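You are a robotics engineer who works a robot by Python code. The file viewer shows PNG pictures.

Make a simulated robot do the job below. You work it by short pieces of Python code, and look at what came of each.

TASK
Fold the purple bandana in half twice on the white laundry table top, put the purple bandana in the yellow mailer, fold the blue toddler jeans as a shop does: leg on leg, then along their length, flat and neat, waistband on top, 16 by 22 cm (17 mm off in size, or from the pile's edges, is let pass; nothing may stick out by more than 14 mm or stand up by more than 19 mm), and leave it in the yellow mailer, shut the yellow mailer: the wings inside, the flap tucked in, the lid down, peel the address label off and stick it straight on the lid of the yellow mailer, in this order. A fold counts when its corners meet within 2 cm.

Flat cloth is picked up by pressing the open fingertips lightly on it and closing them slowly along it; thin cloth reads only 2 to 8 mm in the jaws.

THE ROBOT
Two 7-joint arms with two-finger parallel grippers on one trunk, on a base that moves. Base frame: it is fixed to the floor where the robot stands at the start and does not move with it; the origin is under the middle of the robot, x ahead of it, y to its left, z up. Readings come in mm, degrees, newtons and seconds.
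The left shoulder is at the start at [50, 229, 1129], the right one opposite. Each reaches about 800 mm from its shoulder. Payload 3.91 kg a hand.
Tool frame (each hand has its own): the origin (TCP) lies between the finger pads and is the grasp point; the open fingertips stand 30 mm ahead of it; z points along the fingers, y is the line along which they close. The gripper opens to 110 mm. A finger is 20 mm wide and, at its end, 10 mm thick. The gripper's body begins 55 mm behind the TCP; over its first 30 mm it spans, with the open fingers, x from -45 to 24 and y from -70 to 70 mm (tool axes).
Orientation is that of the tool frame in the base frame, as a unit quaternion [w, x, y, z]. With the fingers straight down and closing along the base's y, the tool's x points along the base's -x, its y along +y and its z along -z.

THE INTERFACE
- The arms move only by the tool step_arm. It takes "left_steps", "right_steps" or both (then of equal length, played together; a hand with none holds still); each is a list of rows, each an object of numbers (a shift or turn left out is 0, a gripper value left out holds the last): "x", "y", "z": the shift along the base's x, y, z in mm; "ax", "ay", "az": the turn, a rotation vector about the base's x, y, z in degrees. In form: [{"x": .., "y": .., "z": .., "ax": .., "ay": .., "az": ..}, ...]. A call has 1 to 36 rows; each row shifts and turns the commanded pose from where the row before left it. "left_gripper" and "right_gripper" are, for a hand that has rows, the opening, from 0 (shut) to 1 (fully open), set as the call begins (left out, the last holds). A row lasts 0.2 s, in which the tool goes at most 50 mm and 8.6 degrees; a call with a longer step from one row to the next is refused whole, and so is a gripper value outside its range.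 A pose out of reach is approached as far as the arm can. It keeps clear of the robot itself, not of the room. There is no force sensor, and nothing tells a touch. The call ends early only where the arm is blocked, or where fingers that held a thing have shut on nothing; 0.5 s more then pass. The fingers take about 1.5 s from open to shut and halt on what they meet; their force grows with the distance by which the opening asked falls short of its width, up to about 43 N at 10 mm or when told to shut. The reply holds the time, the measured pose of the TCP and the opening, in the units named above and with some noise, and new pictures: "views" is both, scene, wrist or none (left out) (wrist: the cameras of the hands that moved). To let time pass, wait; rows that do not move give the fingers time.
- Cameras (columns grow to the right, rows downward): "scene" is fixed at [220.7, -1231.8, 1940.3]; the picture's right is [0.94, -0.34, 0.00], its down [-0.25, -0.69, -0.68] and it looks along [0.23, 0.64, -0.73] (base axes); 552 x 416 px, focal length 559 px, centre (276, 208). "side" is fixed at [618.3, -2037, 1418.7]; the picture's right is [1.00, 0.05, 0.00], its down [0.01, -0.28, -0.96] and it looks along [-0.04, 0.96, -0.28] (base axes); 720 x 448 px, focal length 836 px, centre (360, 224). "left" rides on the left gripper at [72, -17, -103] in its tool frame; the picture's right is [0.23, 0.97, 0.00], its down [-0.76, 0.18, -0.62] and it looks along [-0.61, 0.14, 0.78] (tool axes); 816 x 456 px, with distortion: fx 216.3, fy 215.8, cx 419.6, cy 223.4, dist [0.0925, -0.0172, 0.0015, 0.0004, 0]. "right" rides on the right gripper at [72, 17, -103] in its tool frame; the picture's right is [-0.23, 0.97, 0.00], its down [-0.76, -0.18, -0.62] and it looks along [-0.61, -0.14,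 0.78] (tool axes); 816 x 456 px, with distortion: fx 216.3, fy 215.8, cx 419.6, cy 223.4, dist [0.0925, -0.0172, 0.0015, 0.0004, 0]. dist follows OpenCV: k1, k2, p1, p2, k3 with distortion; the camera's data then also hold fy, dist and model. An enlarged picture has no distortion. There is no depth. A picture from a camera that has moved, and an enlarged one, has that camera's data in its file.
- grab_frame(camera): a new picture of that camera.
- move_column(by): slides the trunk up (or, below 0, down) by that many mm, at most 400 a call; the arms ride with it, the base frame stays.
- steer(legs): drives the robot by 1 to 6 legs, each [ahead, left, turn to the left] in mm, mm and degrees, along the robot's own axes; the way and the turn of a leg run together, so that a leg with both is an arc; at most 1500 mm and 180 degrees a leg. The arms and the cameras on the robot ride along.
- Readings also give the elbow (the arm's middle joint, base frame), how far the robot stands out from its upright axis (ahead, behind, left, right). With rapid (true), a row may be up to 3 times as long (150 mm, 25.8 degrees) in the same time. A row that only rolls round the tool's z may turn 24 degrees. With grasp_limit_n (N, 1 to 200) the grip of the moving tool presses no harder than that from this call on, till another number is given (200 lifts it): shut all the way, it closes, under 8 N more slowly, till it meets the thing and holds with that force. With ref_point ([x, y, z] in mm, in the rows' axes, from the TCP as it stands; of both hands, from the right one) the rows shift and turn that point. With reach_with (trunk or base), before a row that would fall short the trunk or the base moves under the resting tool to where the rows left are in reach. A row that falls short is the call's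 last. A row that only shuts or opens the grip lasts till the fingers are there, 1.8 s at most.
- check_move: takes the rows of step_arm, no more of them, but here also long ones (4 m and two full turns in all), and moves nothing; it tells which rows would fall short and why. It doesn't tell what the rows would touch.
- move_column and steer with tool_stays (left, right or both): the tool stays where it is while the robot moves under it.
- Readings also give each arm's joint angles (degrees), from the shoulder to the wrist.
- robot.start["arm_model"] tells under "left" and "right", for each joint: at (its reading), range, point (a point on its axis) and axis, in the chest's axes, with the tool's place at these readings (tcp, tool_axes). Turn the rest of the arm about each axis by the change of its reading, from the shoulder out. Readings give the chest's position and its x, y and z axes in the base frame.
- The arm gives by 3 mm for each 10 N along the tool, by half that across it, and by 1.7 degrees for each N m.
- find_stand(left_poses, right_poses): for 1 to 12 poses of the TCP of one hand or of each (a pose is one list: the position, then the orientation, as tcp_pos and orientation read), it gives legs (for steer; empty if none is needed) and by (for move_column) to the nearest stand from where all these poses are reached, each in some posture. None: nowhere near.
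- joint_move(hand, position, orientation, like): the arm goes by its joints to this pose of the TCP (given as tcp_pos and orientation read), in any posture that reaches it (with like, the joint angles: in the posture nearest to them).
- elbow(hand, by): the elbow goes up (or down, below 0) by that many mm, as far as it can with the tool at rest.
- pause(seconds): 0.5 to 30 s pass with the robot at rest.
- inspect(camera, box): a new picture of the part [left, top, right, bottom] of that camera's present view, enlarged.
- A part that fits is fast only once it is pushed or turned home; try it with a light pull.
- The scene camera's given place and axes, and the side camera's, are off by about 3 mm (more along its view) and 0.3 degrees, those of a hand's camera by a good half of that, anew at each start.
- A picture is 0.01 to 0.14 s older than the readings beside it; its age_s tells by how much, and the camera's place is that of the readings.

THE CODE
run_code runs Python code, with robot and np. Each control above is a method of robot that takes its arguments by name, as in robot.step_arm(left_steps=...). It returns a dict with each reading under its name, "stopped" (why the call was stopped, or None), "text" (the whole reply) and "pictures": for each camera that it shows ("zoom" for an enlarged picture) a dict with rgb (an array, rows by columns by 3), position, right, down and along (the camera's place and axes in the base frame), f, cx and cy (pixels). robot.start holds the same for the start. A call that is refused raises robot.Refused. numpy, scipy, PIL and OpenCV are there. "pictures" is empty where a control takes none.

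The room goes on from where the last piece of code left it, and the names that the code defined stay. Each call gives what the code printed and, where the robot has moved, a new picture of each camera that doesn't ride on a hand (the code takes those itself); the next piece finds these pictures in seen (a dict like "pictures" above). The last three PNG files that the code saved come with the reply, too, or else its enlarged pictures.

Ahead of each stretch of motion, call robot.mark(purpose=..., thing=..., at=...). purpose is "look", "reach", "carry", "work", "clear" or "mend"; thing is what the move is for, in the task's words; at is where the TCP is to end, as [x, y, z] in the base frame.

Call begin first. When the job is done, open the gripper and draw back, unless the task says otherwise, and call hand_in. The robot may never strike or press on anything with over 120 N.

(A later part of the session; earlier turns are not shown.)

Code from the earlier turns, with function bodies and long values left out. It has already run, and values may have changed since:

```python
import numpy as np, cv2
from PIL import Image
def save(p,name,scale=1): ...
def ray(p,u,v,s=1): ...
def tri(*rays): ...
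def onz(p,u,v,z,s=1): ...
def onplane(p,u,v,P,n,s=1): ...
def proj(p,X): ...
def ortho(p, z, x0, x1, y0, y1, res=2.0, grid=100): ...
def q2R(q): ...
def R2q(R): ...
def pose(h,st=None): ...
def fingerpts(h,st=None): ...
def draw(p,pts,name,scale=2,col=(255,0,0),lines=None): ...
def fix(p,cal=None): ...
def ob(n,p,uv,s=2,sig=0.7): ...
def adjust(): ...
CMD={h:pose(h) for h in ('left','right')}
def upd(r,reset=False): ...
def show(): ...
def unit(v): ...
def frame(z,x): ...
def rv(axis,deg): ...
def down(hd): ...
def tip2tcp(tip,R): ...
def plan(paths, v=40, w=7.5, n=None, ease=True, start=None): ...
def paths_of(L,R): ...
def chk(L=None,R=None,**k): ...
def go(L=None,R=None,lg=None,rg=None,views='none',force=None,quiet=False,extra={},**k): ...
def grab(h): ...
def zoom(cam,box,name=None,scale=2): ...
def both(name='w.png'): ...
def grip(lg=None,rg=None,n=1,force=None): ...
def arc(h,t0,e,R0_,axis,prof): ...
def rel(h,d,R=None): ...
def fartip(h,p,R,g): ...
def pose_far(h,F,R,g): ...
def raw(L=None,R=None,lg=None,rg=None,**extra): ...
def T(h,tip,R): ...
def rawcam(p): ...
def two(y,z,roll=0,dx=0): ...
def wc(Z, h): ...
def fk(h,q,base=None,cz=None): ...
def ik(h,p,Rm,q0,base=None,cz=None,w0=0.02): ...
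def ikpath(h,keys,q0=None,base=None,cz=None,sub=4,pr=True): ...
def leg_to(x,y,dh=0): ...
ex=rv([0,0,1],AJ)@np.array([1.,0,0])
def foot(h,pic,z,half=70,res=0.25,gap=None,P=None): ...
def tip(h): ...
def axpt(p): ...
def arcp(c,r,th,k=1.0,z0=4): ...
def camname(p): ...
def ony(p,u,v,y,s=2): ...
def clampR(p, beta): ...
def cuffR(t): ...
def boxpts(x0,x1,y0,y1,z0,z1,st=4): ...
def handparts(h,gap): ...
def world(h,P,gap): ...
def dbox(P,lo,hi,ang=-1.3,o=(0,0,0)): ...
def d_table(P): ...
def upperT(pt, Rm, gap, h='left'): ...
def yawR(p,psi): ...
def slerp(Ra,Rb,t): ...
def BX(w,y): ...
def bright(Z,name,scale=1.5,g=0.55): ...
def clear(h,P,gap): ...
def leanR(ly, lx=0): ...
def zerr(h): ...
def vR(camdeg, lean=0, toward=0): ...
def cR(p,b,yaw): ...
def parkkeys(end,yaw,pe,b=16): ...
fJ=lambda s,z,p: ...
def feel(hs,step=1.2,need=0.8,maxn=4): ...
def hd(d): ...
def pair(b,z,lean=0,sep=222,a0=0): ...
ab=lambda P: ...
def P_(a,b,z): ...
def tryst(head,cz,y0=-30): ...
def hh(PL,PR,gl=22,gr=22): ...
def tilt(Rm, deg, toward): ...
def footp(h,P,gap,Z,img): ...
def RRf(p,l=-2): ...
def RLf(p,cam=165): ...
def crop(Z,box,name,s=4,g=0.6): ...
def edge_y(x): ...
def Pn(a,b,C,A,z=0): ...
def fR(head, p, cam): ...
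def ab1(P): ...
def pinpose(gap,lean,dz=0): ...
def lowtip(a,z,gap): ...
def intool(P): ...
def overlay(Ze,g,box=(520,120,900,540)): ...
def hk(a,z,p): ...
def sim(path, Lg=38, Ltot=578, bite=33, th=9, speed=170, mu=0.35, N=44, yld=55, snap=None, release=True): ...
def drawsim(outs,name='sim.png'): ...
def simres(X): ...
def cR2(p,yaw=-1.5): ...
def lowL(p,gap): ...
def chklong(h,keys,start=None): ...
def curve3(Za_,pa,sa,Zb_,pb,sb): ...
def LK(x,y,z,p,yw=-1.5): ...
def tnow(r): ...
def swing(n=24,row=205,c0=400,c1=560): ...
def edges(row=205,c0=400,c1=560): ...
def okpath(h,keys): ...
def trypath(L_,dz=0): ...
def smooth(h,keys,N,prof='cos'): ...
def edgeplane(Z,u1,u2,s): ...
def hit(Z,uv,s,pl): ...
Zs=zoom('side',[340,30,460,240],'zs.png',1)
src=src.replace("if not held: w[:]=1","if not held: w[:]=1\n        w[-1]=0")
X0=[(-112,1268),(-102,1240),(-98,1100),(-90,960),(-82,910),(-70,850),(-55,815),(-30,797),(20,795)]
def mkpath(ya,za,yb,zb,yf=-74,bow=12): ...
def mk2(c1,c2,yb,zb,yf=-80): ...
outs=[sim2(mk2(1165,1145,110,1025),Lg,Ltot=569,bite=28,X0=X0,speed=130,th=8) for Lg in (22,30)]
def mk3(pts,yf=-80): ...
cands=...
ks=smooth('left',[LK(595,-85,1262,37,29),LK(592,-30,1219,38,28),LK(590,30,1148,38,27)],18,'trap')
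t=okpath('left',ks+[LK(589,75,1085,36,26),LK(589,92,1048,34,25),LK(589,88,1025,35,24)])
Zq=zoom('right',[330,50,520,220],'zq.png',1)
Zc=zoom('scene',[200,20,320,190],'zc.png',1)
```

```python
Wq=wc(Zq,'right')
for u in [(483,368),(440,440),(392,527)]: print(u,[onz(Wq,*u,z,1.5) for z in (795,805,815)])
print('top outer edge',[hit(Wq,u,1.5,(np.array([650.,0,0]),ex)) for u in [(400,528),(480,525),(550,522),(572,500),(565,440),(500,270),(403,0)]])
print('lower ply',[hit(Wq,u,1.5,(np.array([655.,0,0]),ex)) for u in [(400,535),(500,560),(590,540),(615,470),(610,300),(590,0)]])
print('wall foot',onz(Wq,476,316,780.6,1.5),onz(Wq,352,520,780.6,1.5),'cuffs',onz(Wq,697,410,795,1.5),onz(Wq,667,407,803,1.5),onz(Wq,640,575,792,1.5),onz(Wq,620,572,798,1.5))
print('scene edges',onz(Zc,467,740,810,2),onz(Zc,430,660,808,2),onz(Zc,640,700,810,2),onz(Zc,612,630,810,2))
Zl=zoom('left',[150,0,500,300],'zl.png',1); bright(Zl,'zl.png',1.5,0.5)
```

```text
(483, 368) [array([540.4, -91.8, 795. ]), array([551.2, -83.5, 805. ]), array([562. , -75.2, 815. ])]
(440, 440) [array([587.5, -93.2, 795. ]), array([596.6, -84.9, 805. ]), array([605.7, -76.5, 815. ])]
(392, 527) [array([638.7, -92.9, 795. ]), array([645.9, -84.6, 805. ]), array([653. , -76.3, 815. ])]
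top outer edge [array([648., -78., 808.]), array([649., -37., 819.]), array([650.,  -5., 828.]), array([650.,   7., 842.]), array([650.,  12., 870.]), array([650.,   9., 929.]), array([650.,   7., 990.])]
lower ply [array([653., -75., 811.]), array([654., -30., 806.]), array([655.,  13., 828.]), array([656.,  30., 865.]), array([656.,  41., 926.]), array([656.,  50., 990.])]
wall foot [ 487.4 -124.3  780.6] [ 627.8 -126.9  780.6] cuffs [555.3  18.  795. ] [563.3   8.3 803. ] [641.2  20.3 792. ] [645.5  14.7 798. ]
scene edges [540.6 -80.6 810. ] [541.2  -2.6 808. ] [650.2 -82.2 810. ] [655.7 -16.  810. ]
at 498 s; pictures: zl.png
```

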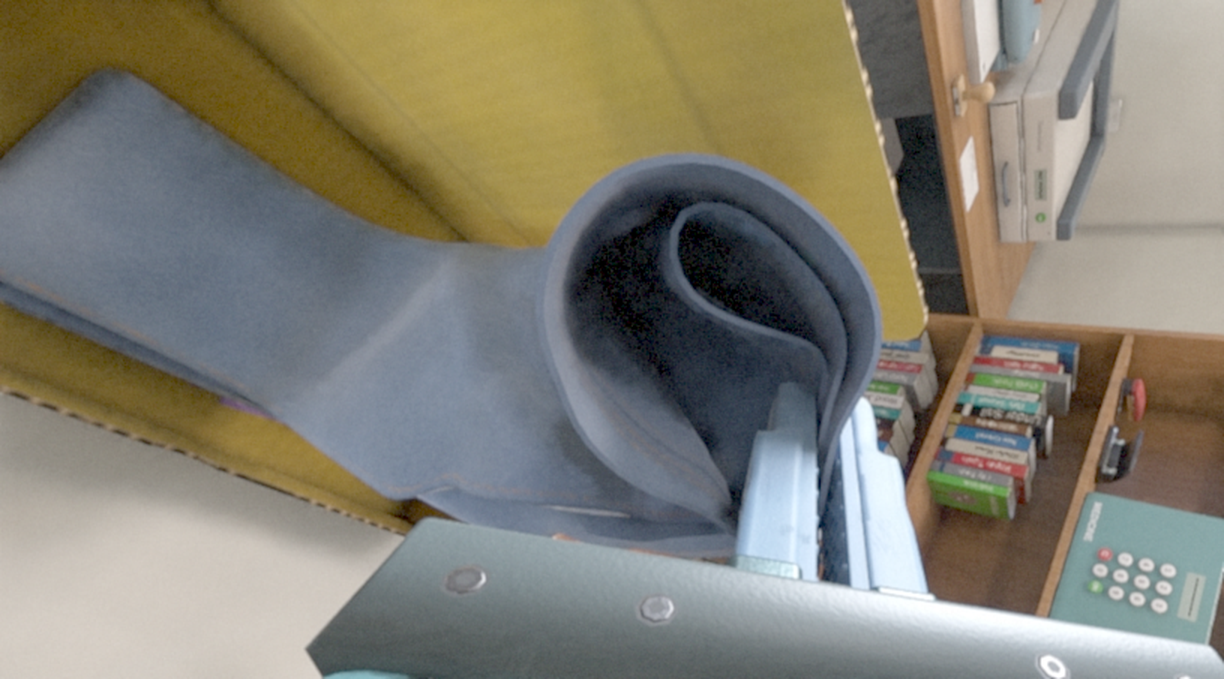

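```python
Zl=zoom('left',[100,20,300,200],'zl.png',1); bright(Zl,'zl.png',1.5,0.5); Wl=wc(Zl,'left'); print(Wl['position'])
Image.fromarray((255*(ortho(Wl,800,470,700,-160,60,0.3,20)/255.)**0.55).astype(np.uint8)).save('o.png')
```

```text
[ 648.21265563  -90.15397305 1228.63440001]
at 498 s; pictures: zl.png, o.png
```

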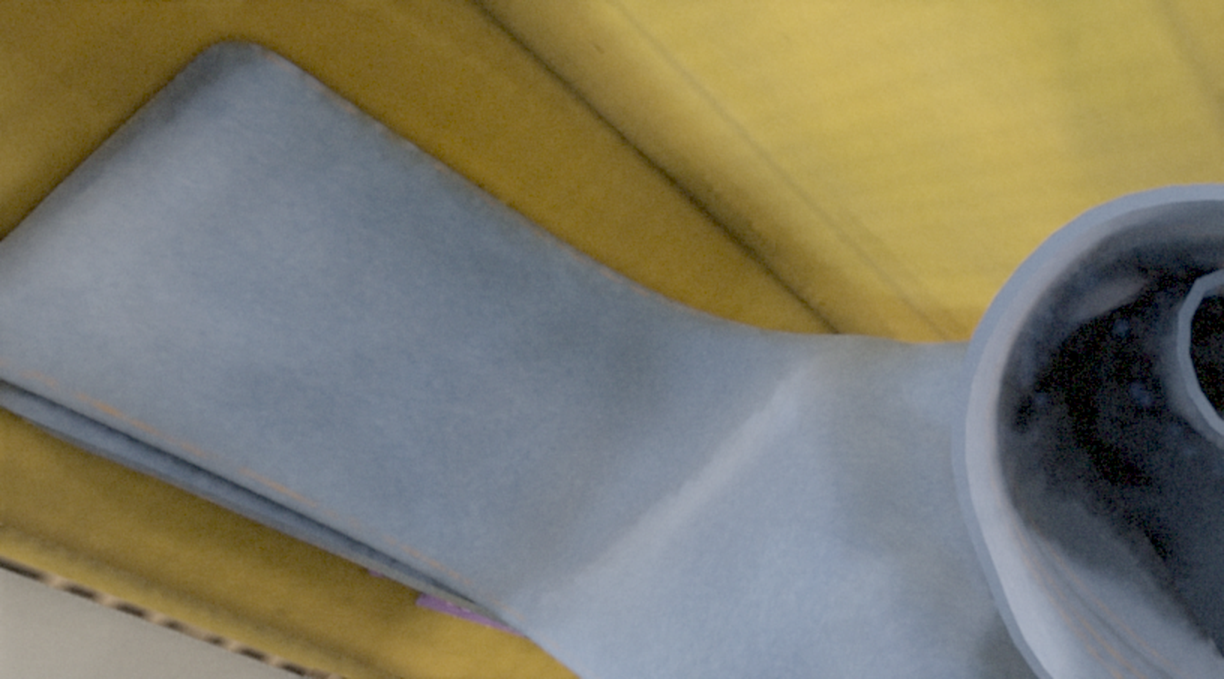

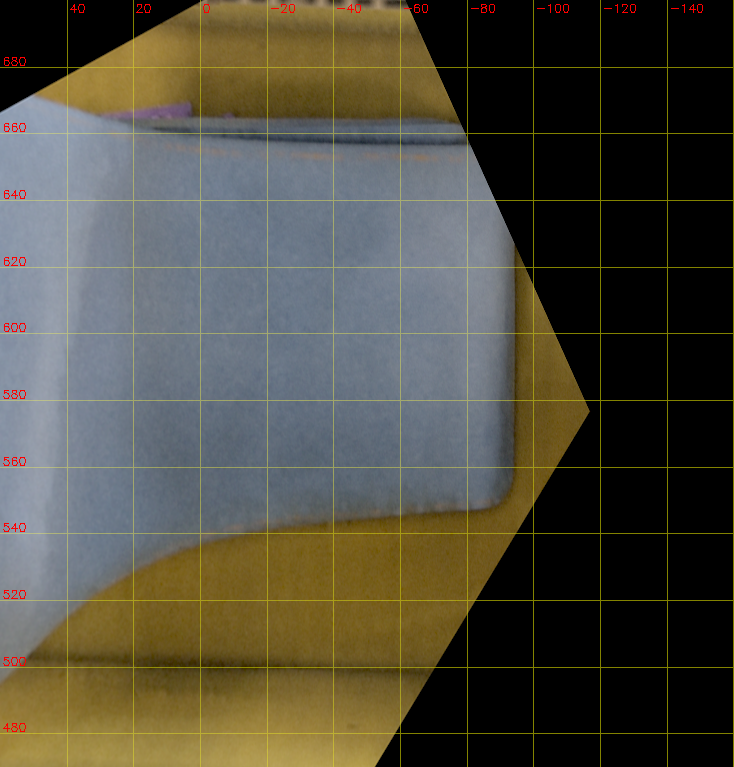

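```python
ks=smooth('left',[LK(592,-30,1207,38,28),LK(594,-85,1246,37,29),LK(594,-104,1243,37,29)],14,'trap')
robot.mark(purpose='mend',thing='blue toddler jeans',at=LK(590,30,1120,38,27)[0].round().tolist())
raw(L=ks)
Zq0=zoom('right',[330,50,520,220],'zq0.png',1); bright(Zq0,'zq0.png',1.3,0.45)
ks=smooth('left',[LK(594,-82,1230,37,29),LK(592,-30,1189,38,28),LK(590,30,1120,38,27)],16,'trap')
raw(L=ks)
Zq=zoom('right',[330,50,520,220],'zq.png',1); bright(Zq,'zq.png',1.5,0.45)
a=grab('left'); a=fix(a); Wl=wc(a,'left')
Zl=zoom('left',[40,20,330,260],None,1); Wl=wc(Zl,'left')
Image.fromarray((255*(ortho(Wl,800,470,700,-160,60,0.3,20)/255.)**0.55).astype(np.uint8)).save('o.png')
```

```text
left [ 620.3 -114.2 1257.9] err [ 0.2  0.2 -0.2] [-0.1 -0.3  0.1] gap 4.8 elb [863.0, -448.0, 1243.0] q [104.7, 11.1, -73.1, 77.6, -119.6, 69.3, 115.0]
right [775.4  87.1 967.2] err [ 0.4 -0.5 -0.7] [ 0.1  0.  -0.3] gap 99.6 elb [1175.0, 338.8, 1083.1] q [-2.0, 77.0, -19.7, 128.8, -164.1, 19.2, 53.7]
t 501.3 base [1217.4, -193.2, 177.6] chest [1219.5, -192.9, 1159.6] out [640.0, 300.0, 340.0, 600.0] stopped None
left [ 615.8   19.4 1134.9] err [ 0.3  0.3 -0.6] [ 0.1 -0.1 -0.1] gap 4.8 elb [863.0, -336.0, 1189.0] q [95.0, -9.7, -81.4, 60.2, -131.9, 58.6, 121.5]
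right [775.4  87.  967.2] err [ 0.4 -0.6 -0.7] [ 0.1  0.  -0.3] gap 99.6 elb [1175.0, 338.8, 1083.1] q [-2.0, 77.0, -19.7, 128.8, -164.1, 19.2, 53.7]
t 505.2 base [1217.4, -193.2, 177.6] chest [1219.6, -193.0, 1159.6] out [650.0, 300.0, 300.0, 600.0] stopped None
at 506 s; pictures: scene, side, zq0.png, zq.png, o.png
```

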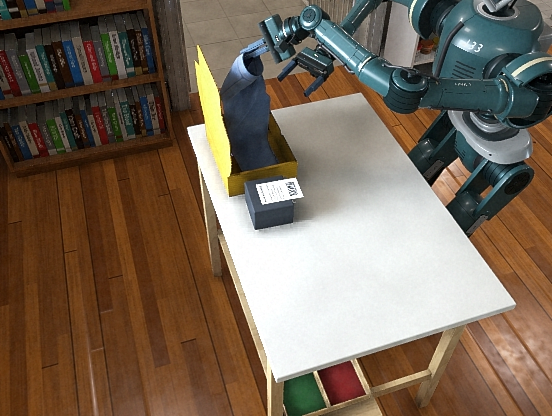

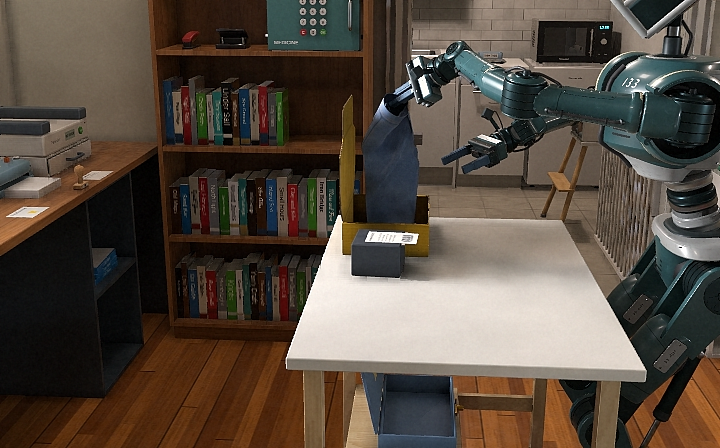

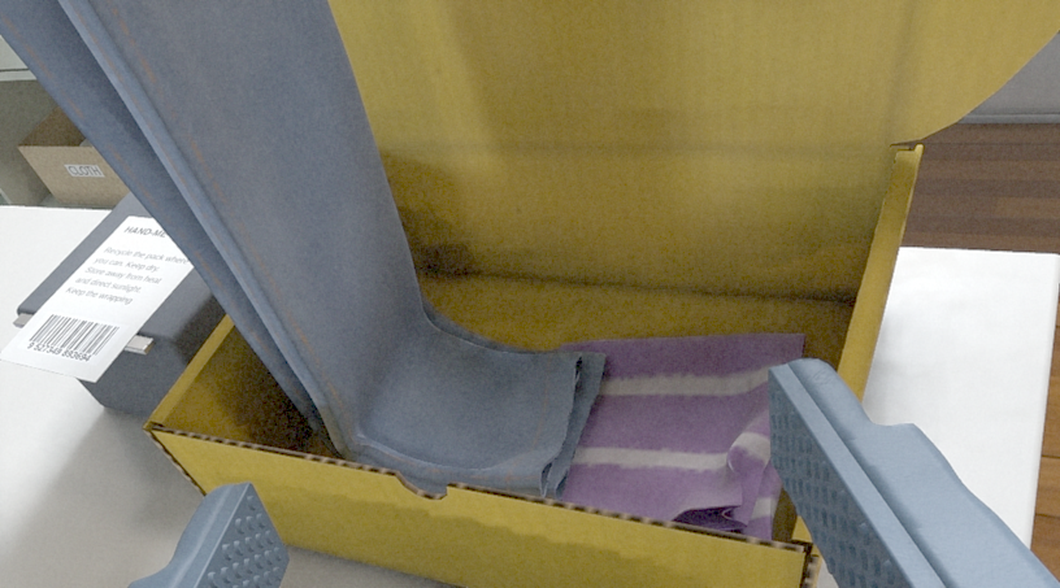

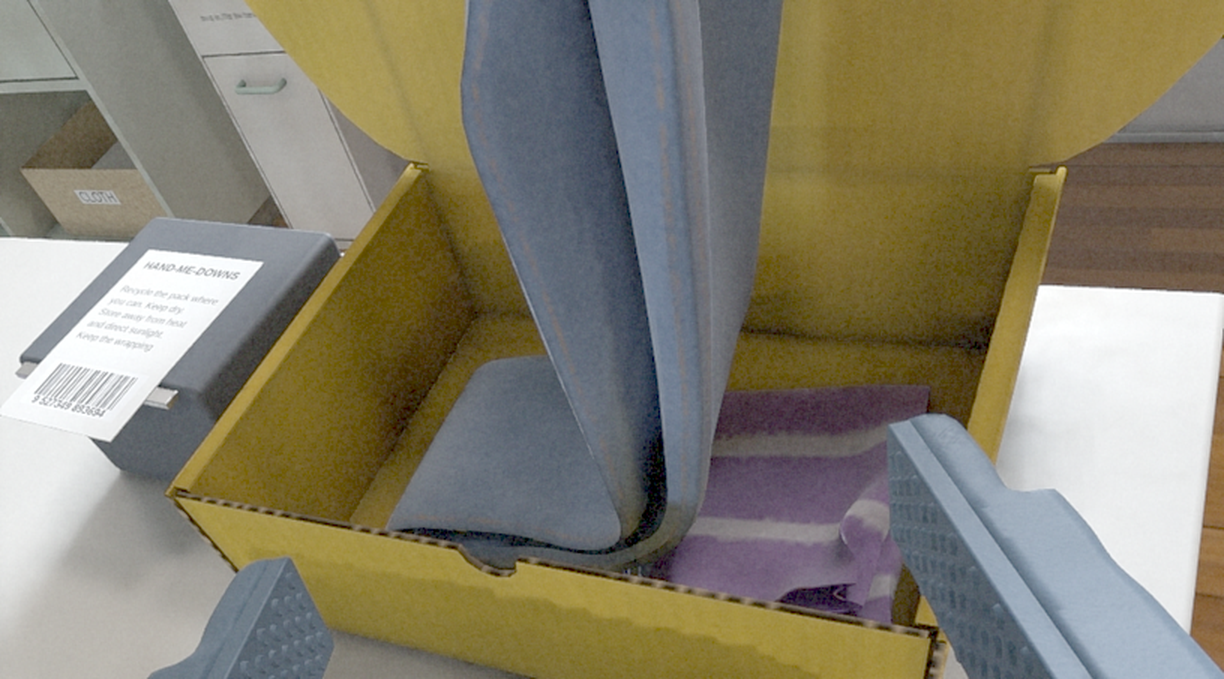

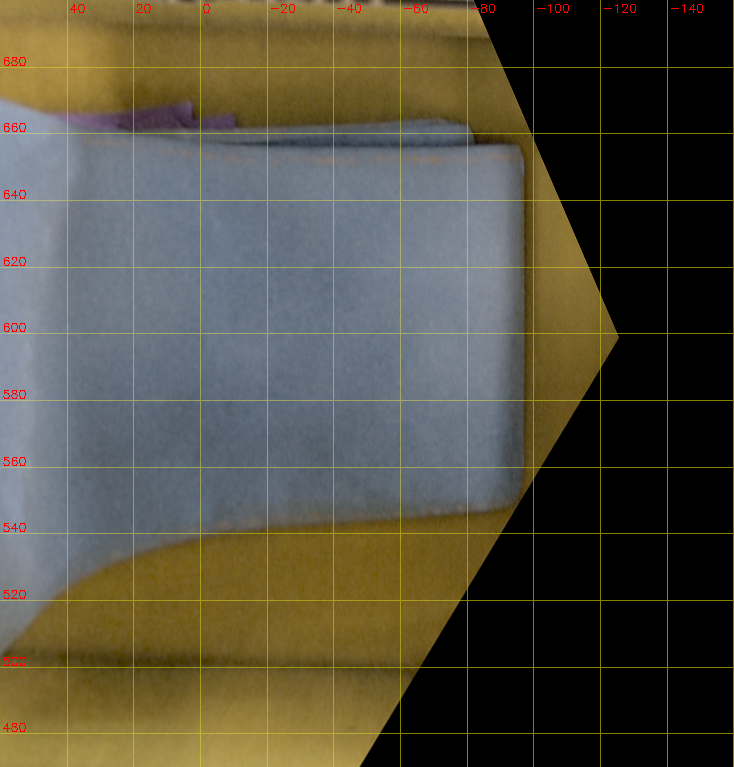

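```python
ks=smooth('left',[LK(592,-30,1184,38,28),LK(594,-90,1240,37,29),LK(594,-126,1250,37,29),LK(593,-146,1238,37,29)],18,'trap')
print(okpath('left',ks))
robot.mark(purpose='mend',thing='blue toddler jeans',at=ks[-1][0].round().tolist())
raw(L=ks)
Zq=zoom('right',[310,50,500,220],'zq.png',1); bright(Zq,'zq.png',1.5,0.45)
Zc=zoom('scene',[210,40,330,200],'zc.png',1); bright(Zc,'zc.png',2,0.55)
```

```text
every row is in reach
left [ 619.3 -156.5 1252.9] err [ 0.2 -0.1 -0.2] [ 0.1 -0.1 -0.1] gap 4.8 elb [866.0, -486.1, 1231.0] q [102.7, 18.2, -71.5, 83.7, -118.9, 69.4, 113.2]
right [775.4  87.  967.2] err [ 0.4 -0.6 -0.7] [ 0.1  0.  -0.3] gap 99.6 elb [1175.0, 338.8, 1083.1] q [-2.0, 77.0, -19.7, 128.8, -164.0, 19.2, 53.8]
t 509.4 base [1217.4, -193.2, 177.6] chest [1219.5, -193.0, 1159.2] out [630.0, 300.0, 380.0, 600.0] stopped None
at 510 s; pictures: scene, side, zq.png, zc.png
```

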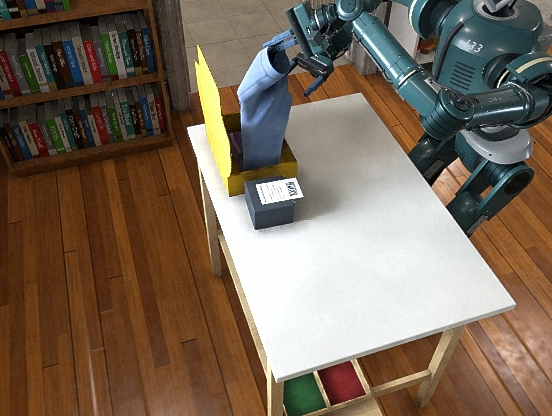

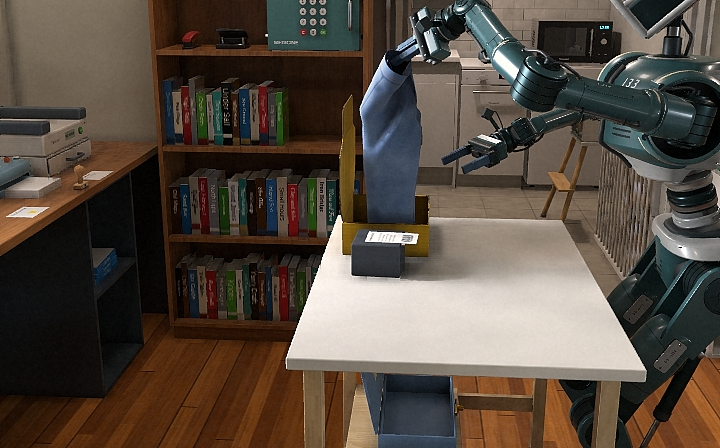

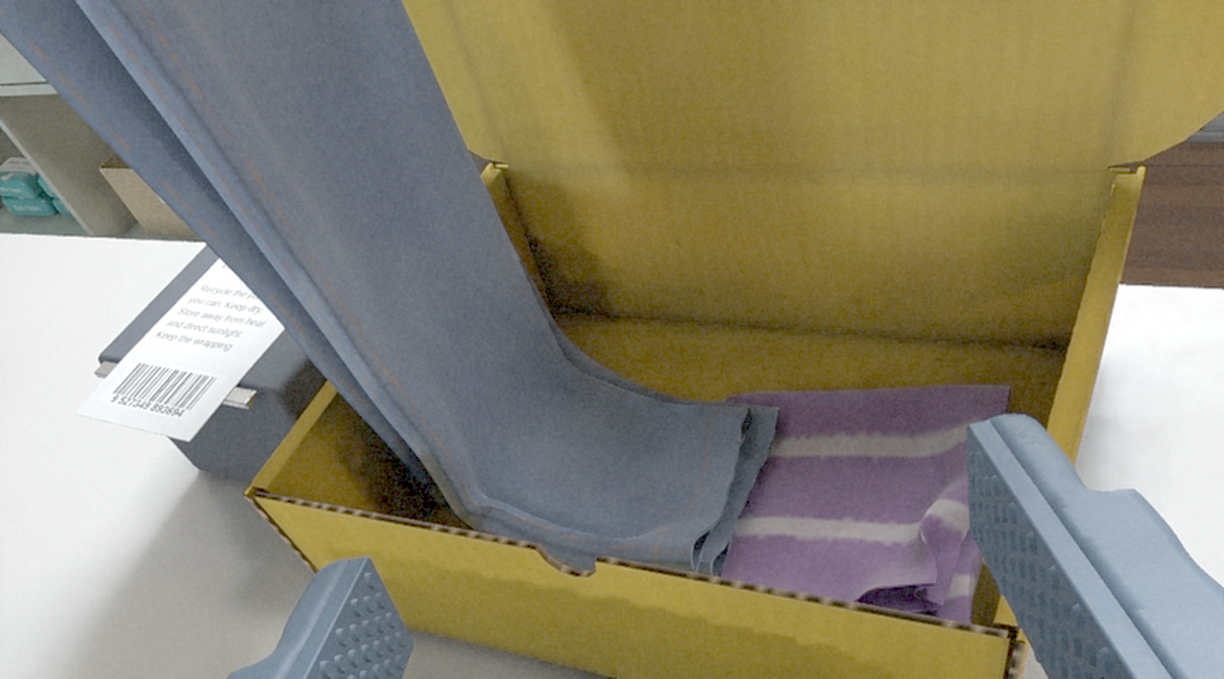

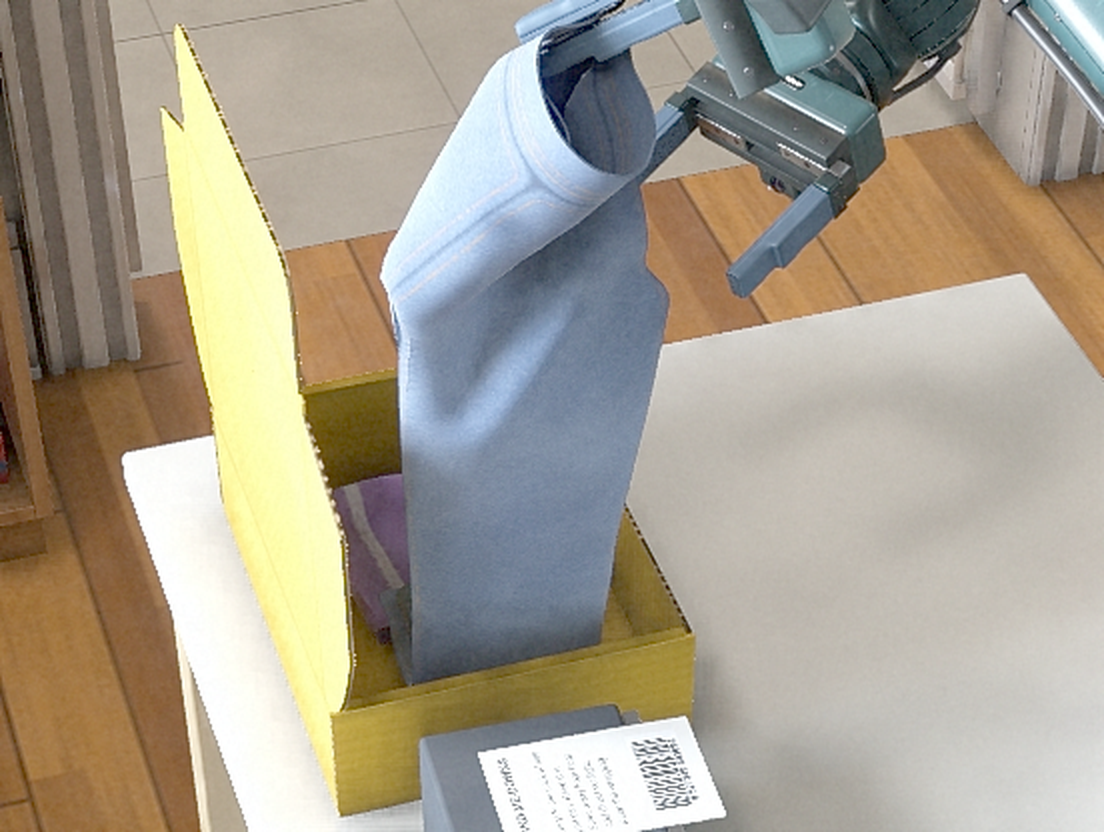

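```python
Wq=wc(Zq,'right')
print('upper outer',[hit(Wq,u,1.5,(np.array([654.,0,0]),ex)) for u in [(100,0),(280,280),(400,410),(475,500),(560,545),(690,560)]])
print('lower outer',[hit(Wq,u,1.5,(np.array([652.,0,0]),ex)) for u in [(0,40),(200,240),(330,380),(420,480)]])
ks=smooth('left',[LK(593,-156,1222,37,29),LK(593,-158,1204,37,29)],7,'trap')
raw(L=ks)
Zq=zoom('right',[310,50,500,220],'zq.png',1); bright(Zq,'zq.png',1.5,0.45)
Wq=wc(Zq,'right')
```

```text
upper outer [array([652., -95., 997.]), array([652., -95., 923.]), array([652., -78., 874.]), array([652., -67., 831.]), array([653., -37., 812.]), array([654.,  18., 817.])]
lower outer [array([ 648., -143.,  989.]), array([ 649., -120.,  934.]), array([ 649., -105.,  882.]), array([650., -92., 835.])]
left [ 619.  -168.3 1219.4] err [-0.1  0.1  0.3] [ 0.1 -0.1 -0.1] gap 4.8 elb [865.9, -503.9, 1211.0] q [98.9, 21.6, -72.5, 88.7, -121.8, 67.6, 115.3]
right [775.4  87.  967.2] err [ 0.4 -0.6 -0.7] [ 0.1  0.  -0.3] gap 99.6 elb [1175.0, 338.8, 1083.1] q [-2.0, 77.0, -19.7, 128.8, -164.0, 19.2, 53.8]
t 511.6 base [1217.4, -193.2, 177.6] chest [1219.5, -193.0, 1159.2] out [630.0, 300.0, 390.0, 600.0] stopped None
at 512 s; pictures: scene, side, zq.png
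```

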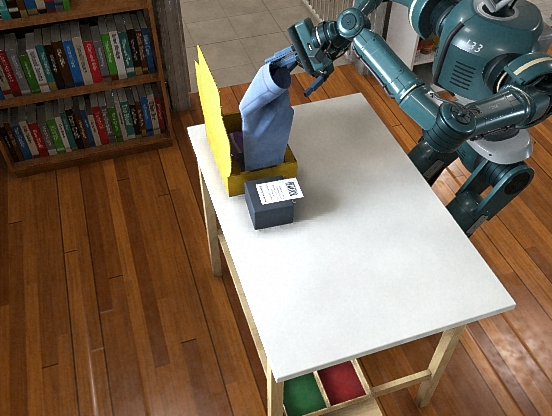

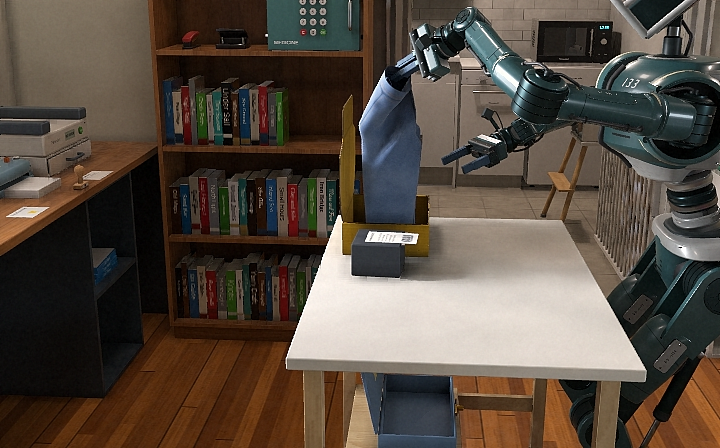

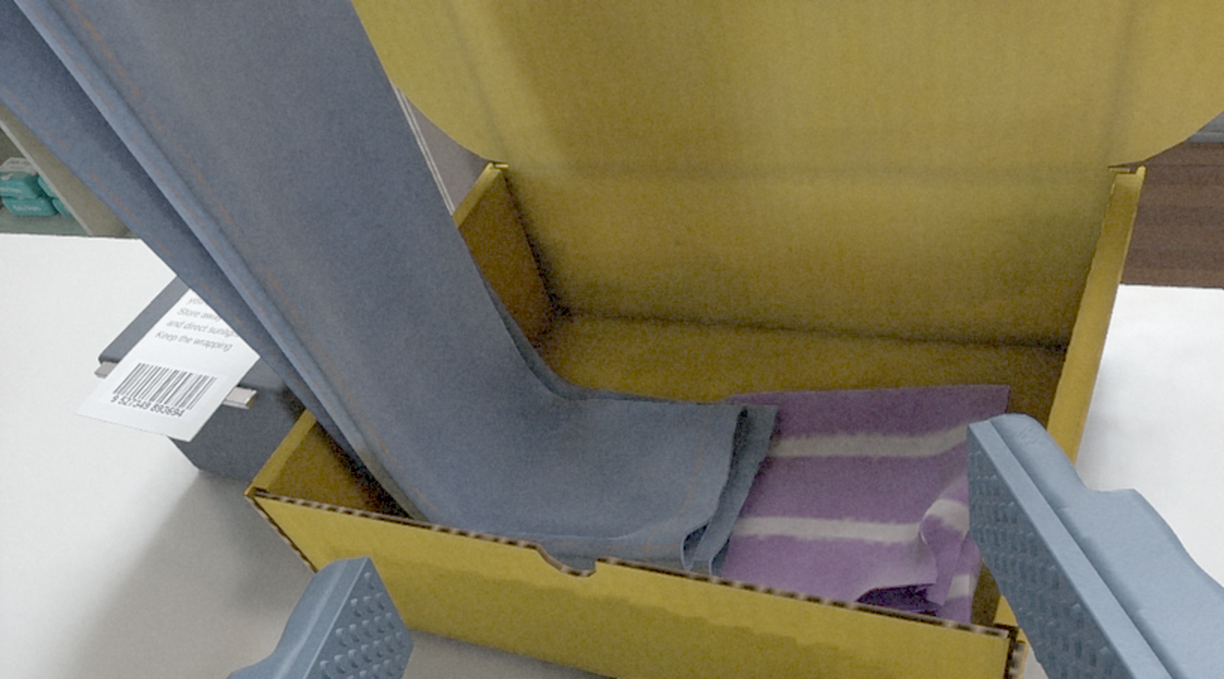

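```python
print('upper inner',[hit(Wq,u,1.5,(np.array([x,0,0]),ex)) for x,u in [(560,(738,405)),(556,(650,402)),(553,(572,398)),(552,(545,385)),(550,(505,335)),(547,(455,220)),(543,(350,0))]])
print('upper outer',[hit(Wq,u,1.5,(np.array([654.,0,0]),ex)) for u in [(40,0),(250,290),(360,440),(420,515)]])
print('lower outer',[hit(Wq,u,1.5,(np.array([652.,0,0]),ex)) for u in [(0,105),(200,300),(310,410),(400,505)]])
print('cuffs',onz(Wq,777,407,795,1.5),onz(Wq,738,405,801,1.5),onz(Wq,720,572,791,1.5),onz(Wq,686,568,797,1.5))
```

```text
upper inner [array([560.,   3., 801.]), array([555., -42., 793.]), array([551., -85., 787.]), array([549., -98., 792.]), array([ 547., -111.,  818.]), array([ 544., -113.,  871.]), array([ 540., -121.,  948.])]
upper outer [array([ 651., -115.,  998.]), array([ 651., -111.,  919.]), array([ 651., -107.,  856.]), array([ 651., -102.,  816.])]
lower outer [array([ 648., -163.,  974.]), array([ 648., -140.,  912.]), array([ 649., -125.,  866.]), array([ 649., -112.,  817.])]
cuffs [553.6  17.6 795. ] [560.5   3.2 801. ] [639.   19.5 791. ] [643.9   8.2 797. ]
at 512 s; pictures: none, as the robot has not moved
```

```python
ks=smooth('left',[LK(593,-120,1200,37,29),LK(593,-85,1188,37,29),LK(592,-30,1143,38,28),LK(590,30,1088,38,27)],18,'trap')
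t=okpath('left',ks); print(t)
robot.mark(purpose='work',thing='blue toddler jeans',at=ks[-1][0].round().tolist())
raw(L=ks)
Zq=zoom('right',[330,50,520,220],'zq.png',1); bright(Zq,'zq.png',1.5,0.45); Wq=wc(Zq,'right')
Zl=zoom('left',[10,20,330,260],None,1); Wl=wc(Zl,'left')
Image.fromarray((255*(ortho(Wl,800,470,700,-160,60,0.3,20)/255.)**0.55).astype(np.uint8)).save('o.png')
```

```text
every row is in reach
left [ 615.8   19.  1103. ] err [ 0.3 -0.1 -0.5] [ 0.2 -0.   0.2] gap 4.8 elb [861.1, -339.1, 1172.0] q [91.9, -9.0, -83.3, 61.9, -135.5, 57.0, 124.6]
right [775.4  87.1 967.2] err [ 0.4 -0.5 -0.7] [ 0.1  0.  -0.3] gap 99.6 elb [1174.9, 338.9, 1082.0] q [-2.0, 77.0, -19.7, 128.8, -164.0, 19.2, 53.8]
t 515.9 base [1217.4, -193.2, 177.6] chest [1219.6, -192.9, 1159.2] out [650.0, 300.0, 300.0, 600.0] stopped None
at 516 s; pictures: scene, side, zq.png, o.png
```

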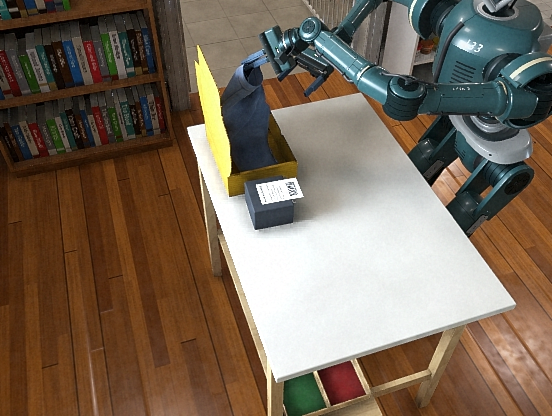

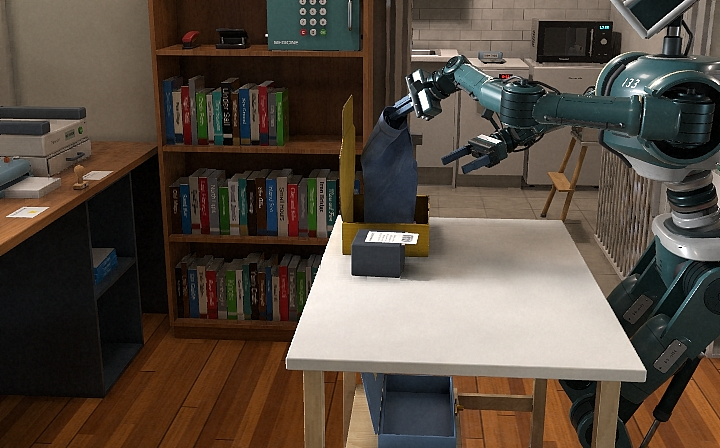

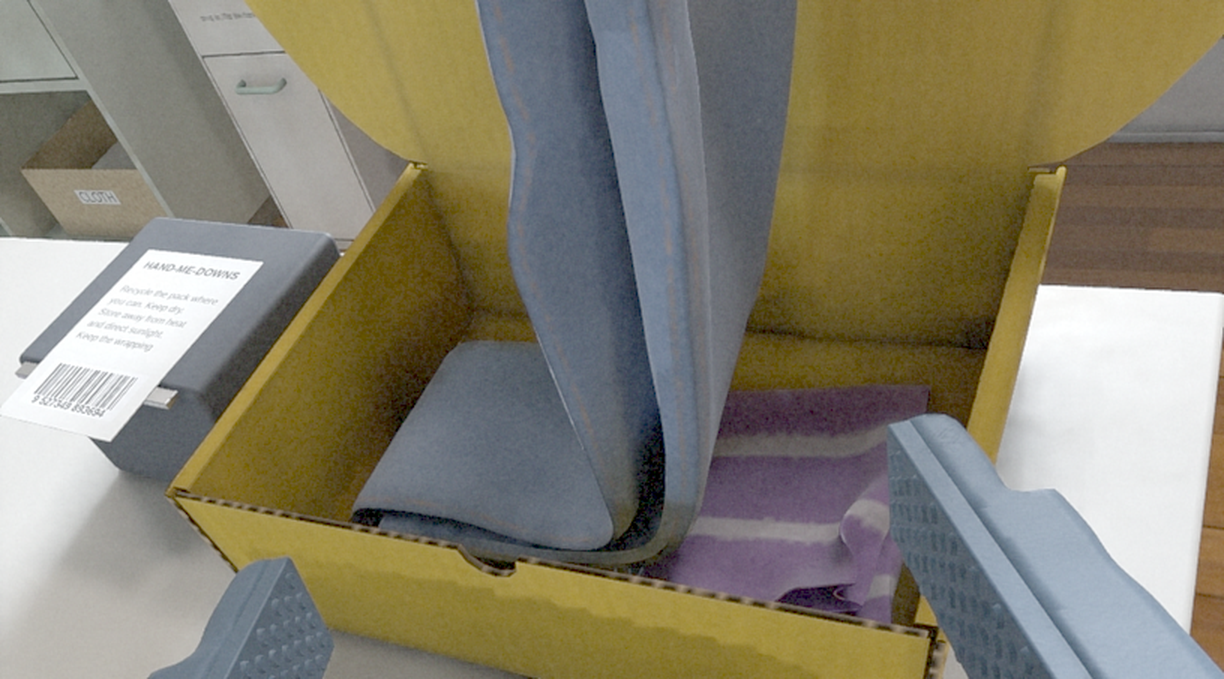

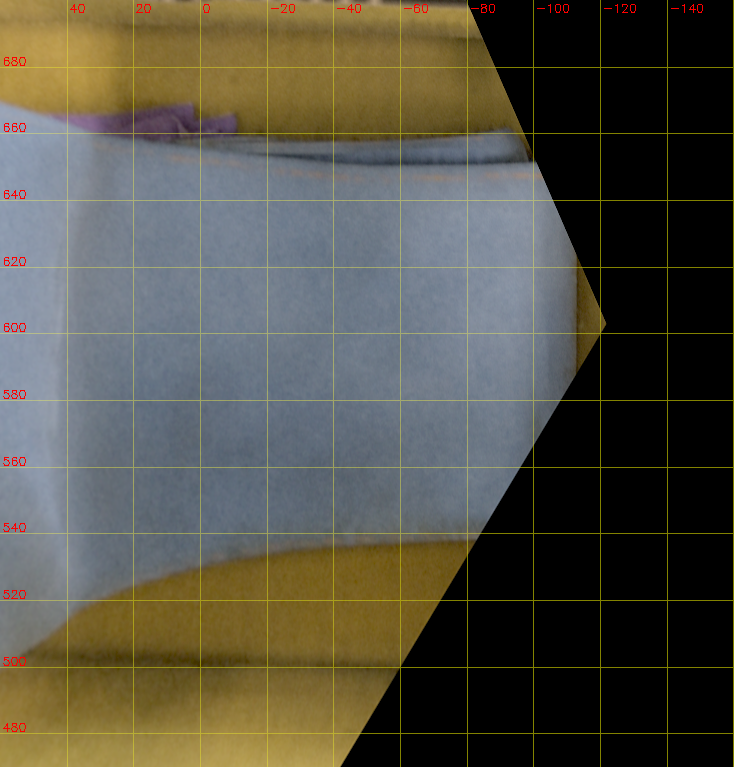

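```python
ks=smooth('left',[LK(590,62,1056,36,27),LK(590,84,1032,35,27),LK(589,78,1012,36,26)],10,'trap')
t=okpath('left',ks); print(t)
raw(L=ks)
Zq=zoom('right',[340,0,580,220],'zq.png',1); bright(Zq,'zq.png',1.5,0.45); Wq=wc(Zq,'right')
Zc=zoom('scene',[205,50,315,190],'zc.png',1); bright(Zc,'zc.png',2,0.55)
Zs=zoom('side',[335,100,445,240],'zs.png',1); bright(Zs,'zs.png',2,0.55)
```

```text
every row is in reach
left [ 614.6   66.8 1026.1] err [ 0.1  0.6 -0.6] [-0.1  0.1 -0.1] gap 4.8 elb [879.1, -291.2, 1130.0] q [83.9, -18.6, -87.6, 48.4, -143.6, 47.1, 127.9]
right [775.4  87.1 967.2] err [ 0.4 -0.5 -0.7] [ 0.1  0.  -0.3] gap 99.6 elb [1174.9, 339.0, 1082.9] q [-2.0, 77.0, -19.7, 128.8, -164.0, 19.2, 53.8]
t 518.8 base [1217.4, -193.2, 177.6] chest [1219.5, -192.9, 1159.2] out [650.0, 300.0, 300.0, 600.0] stopped None
at 519 s; pictures: scene, side, zq.png, zc.png, zs.png
```

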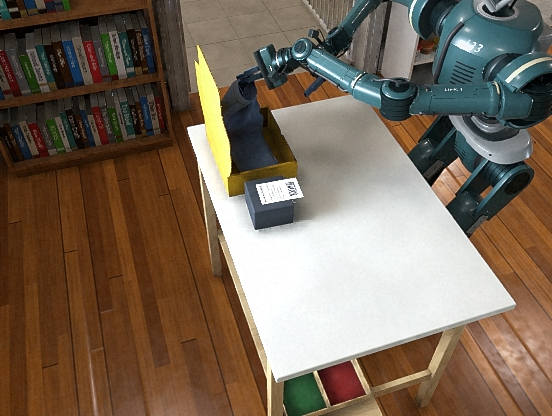

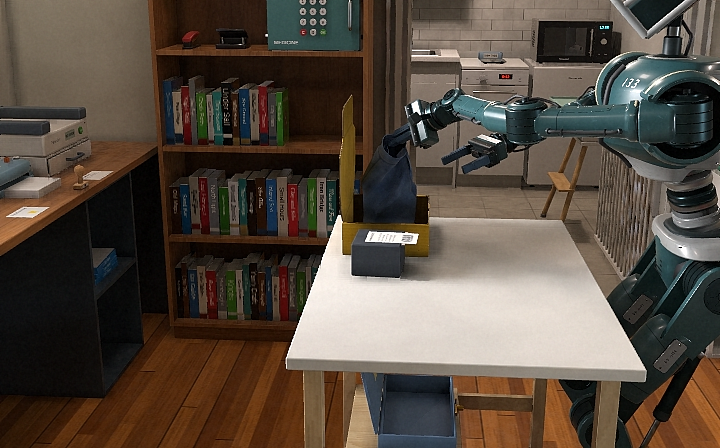

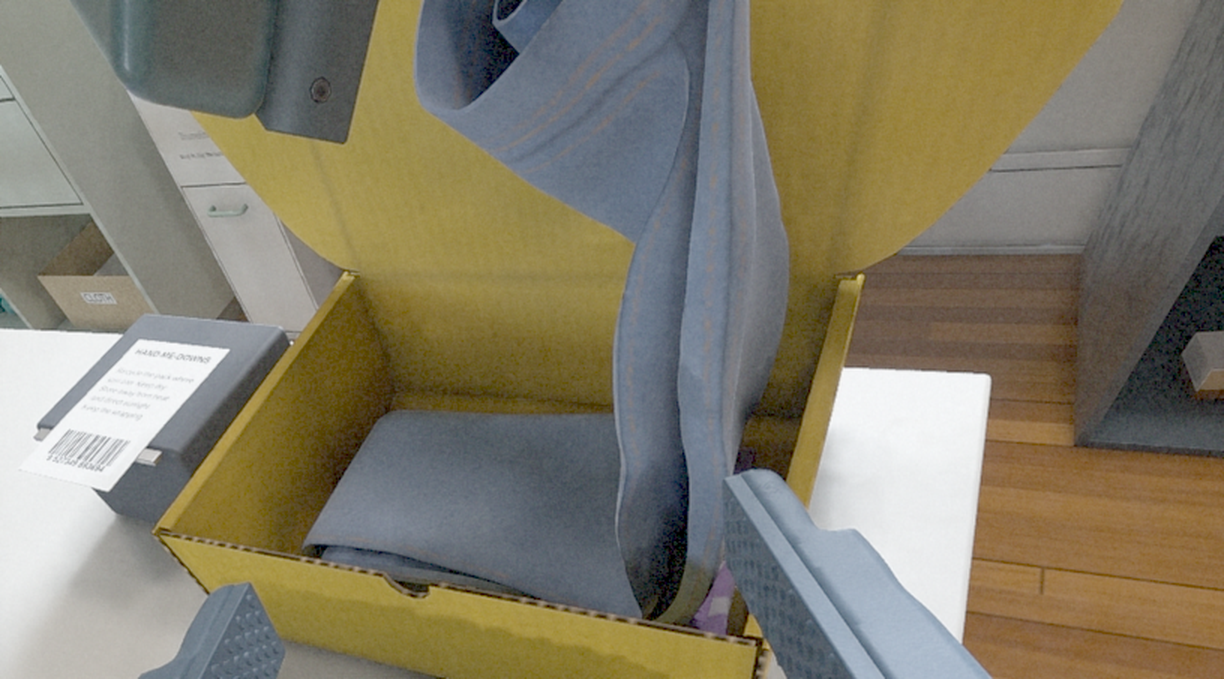

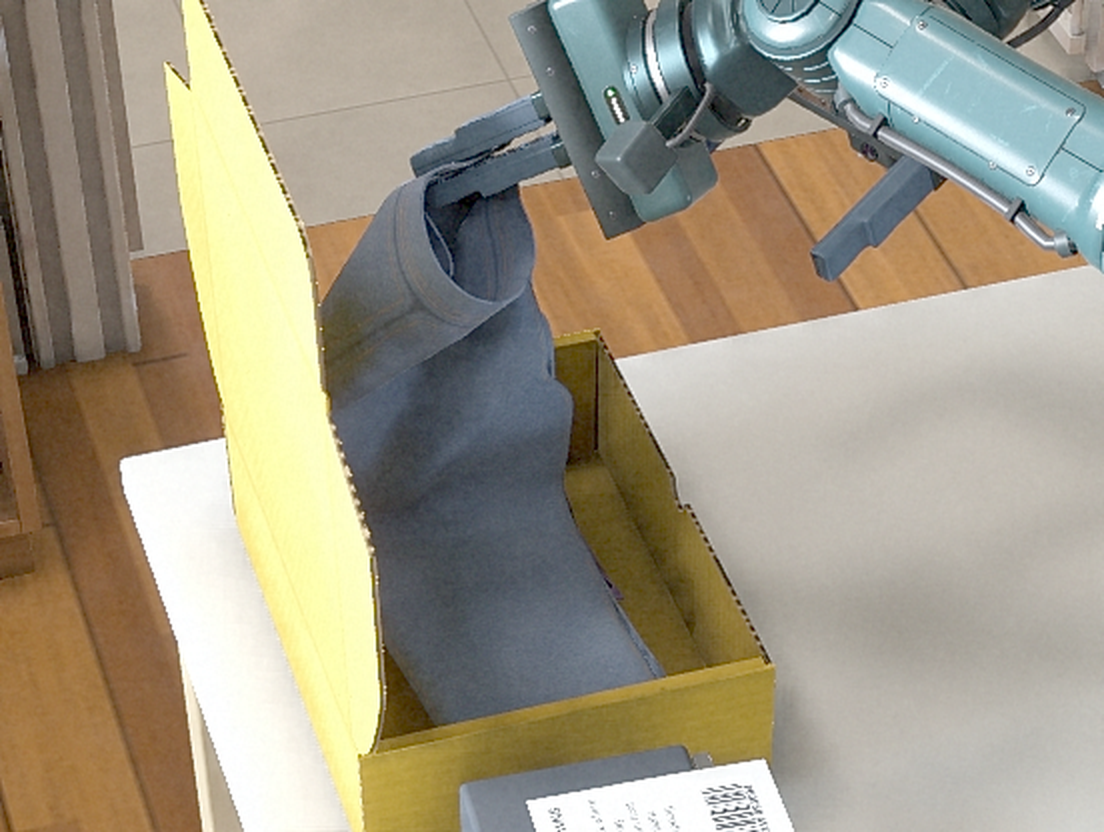

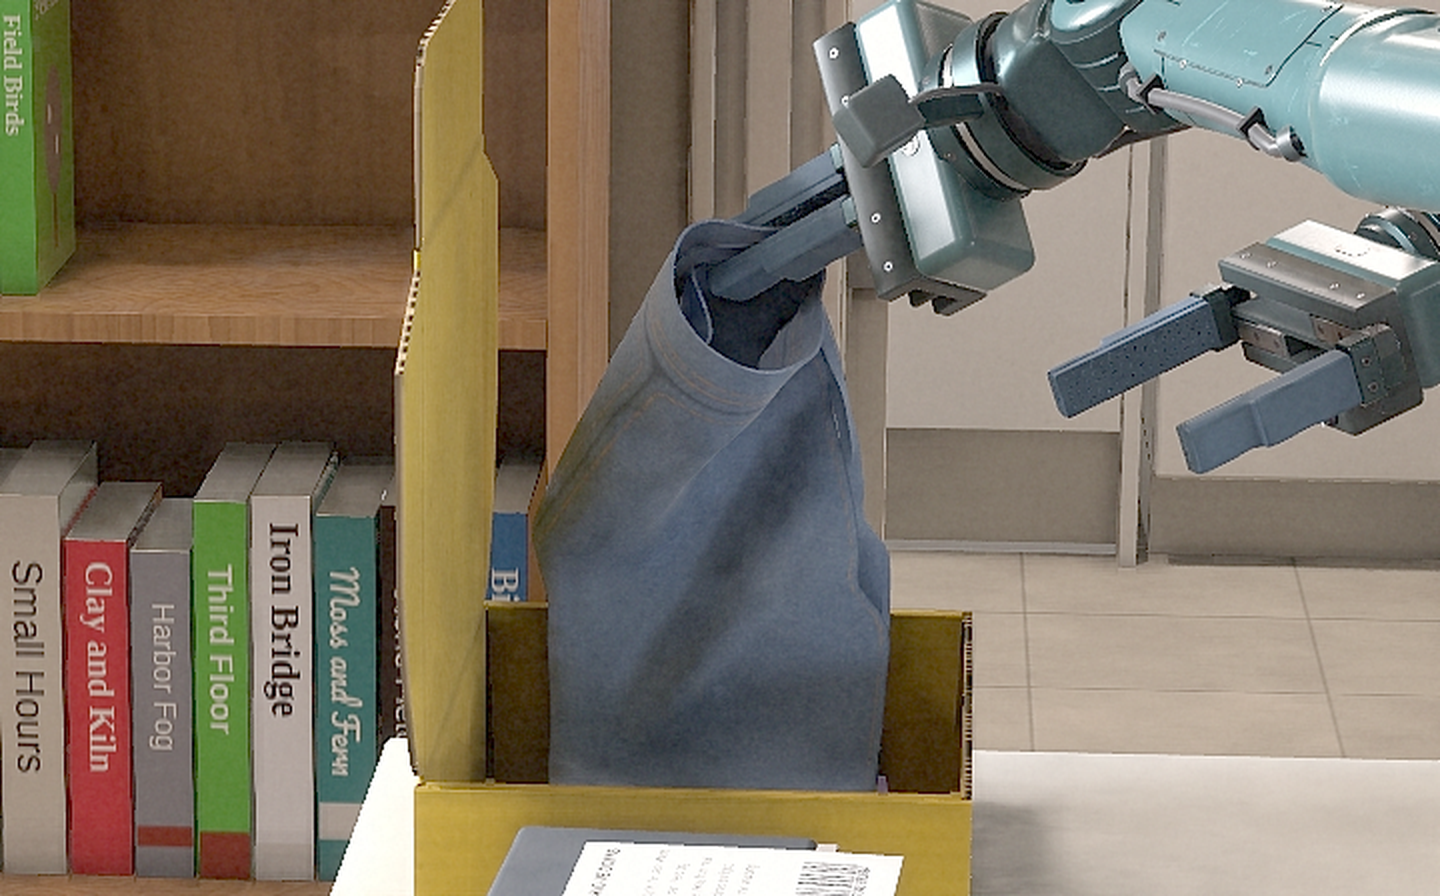

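```python
print('hanging edges',[hit(Wq,u,1.5,(np.array([657.,0,0]),ex)) for u in [(620,480),(640,615),(700,480),(700,600)]])
ks=smooth('left',[LK(588,58,1000,42,18),LK(587,32,982,50,6),LK(586,5,962,57,-6)],12,'trap')
t=okpath('left',ks+[LK(582,-45,905,62,-6),LK(578,-85,840,68,-2)]); print(t)
print([clear('left',k,6)['lid'] for k in ks[::4]+ks[-1:]])
if 'every row' in t:
    raw(L=ks)
    Zq=zoom('right',[300,0,580,220],'zq.png',1); bright(Zq,'zq.png',1.5,0.45); Wq=wc(Zq,'right')
    Zc=zoom('scene',[205,50,315,190],'zc.png',1); bright(Zc,'zc.png',2,0.55)
    Zs=zoom('side',[335,100,445,240],'zs.png',1); bright(Zs,'zs.png',2,0.55)
```

```text
hanging edges [array([659.,  77., 892.]), array([659.,  81., 817.]), array([660., 103., 895.]), array([660., 105., 834.])]
every row is in reach
[(87, 'f+'), (86, 'f+'), (60, 'cam'), (51, 'cam')]
left [602.4  -9.3 982.6] err [ 0.3  0.3 -0.7] [-0.1  0.2  0.1] gap 4.8 elb [859.0, -354.2, 1123.1] q [82.7, -6.2, -83.9, 49.7, -105.7, 47.9, 61.5]
right [775.4  87.  967.2] err [ 0.4 -0.6 -0.7] [ 0.1  0.  -0.3] gap 99.6 elb [1175.2, 339.0, 1081.9] q [-2.0, 77.0, -19.7, 128.8, -164.0, 19.2, 53.8]
t 522.0 base [1217.4, -193.2, 177.6] chest [1219.6, -193.0, 1159.2] out [670.0, 300.0, 300.0, 600.0] stopped None
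at 523 s; pictures: scene, side, zq.png, zc.png, zs.png
```

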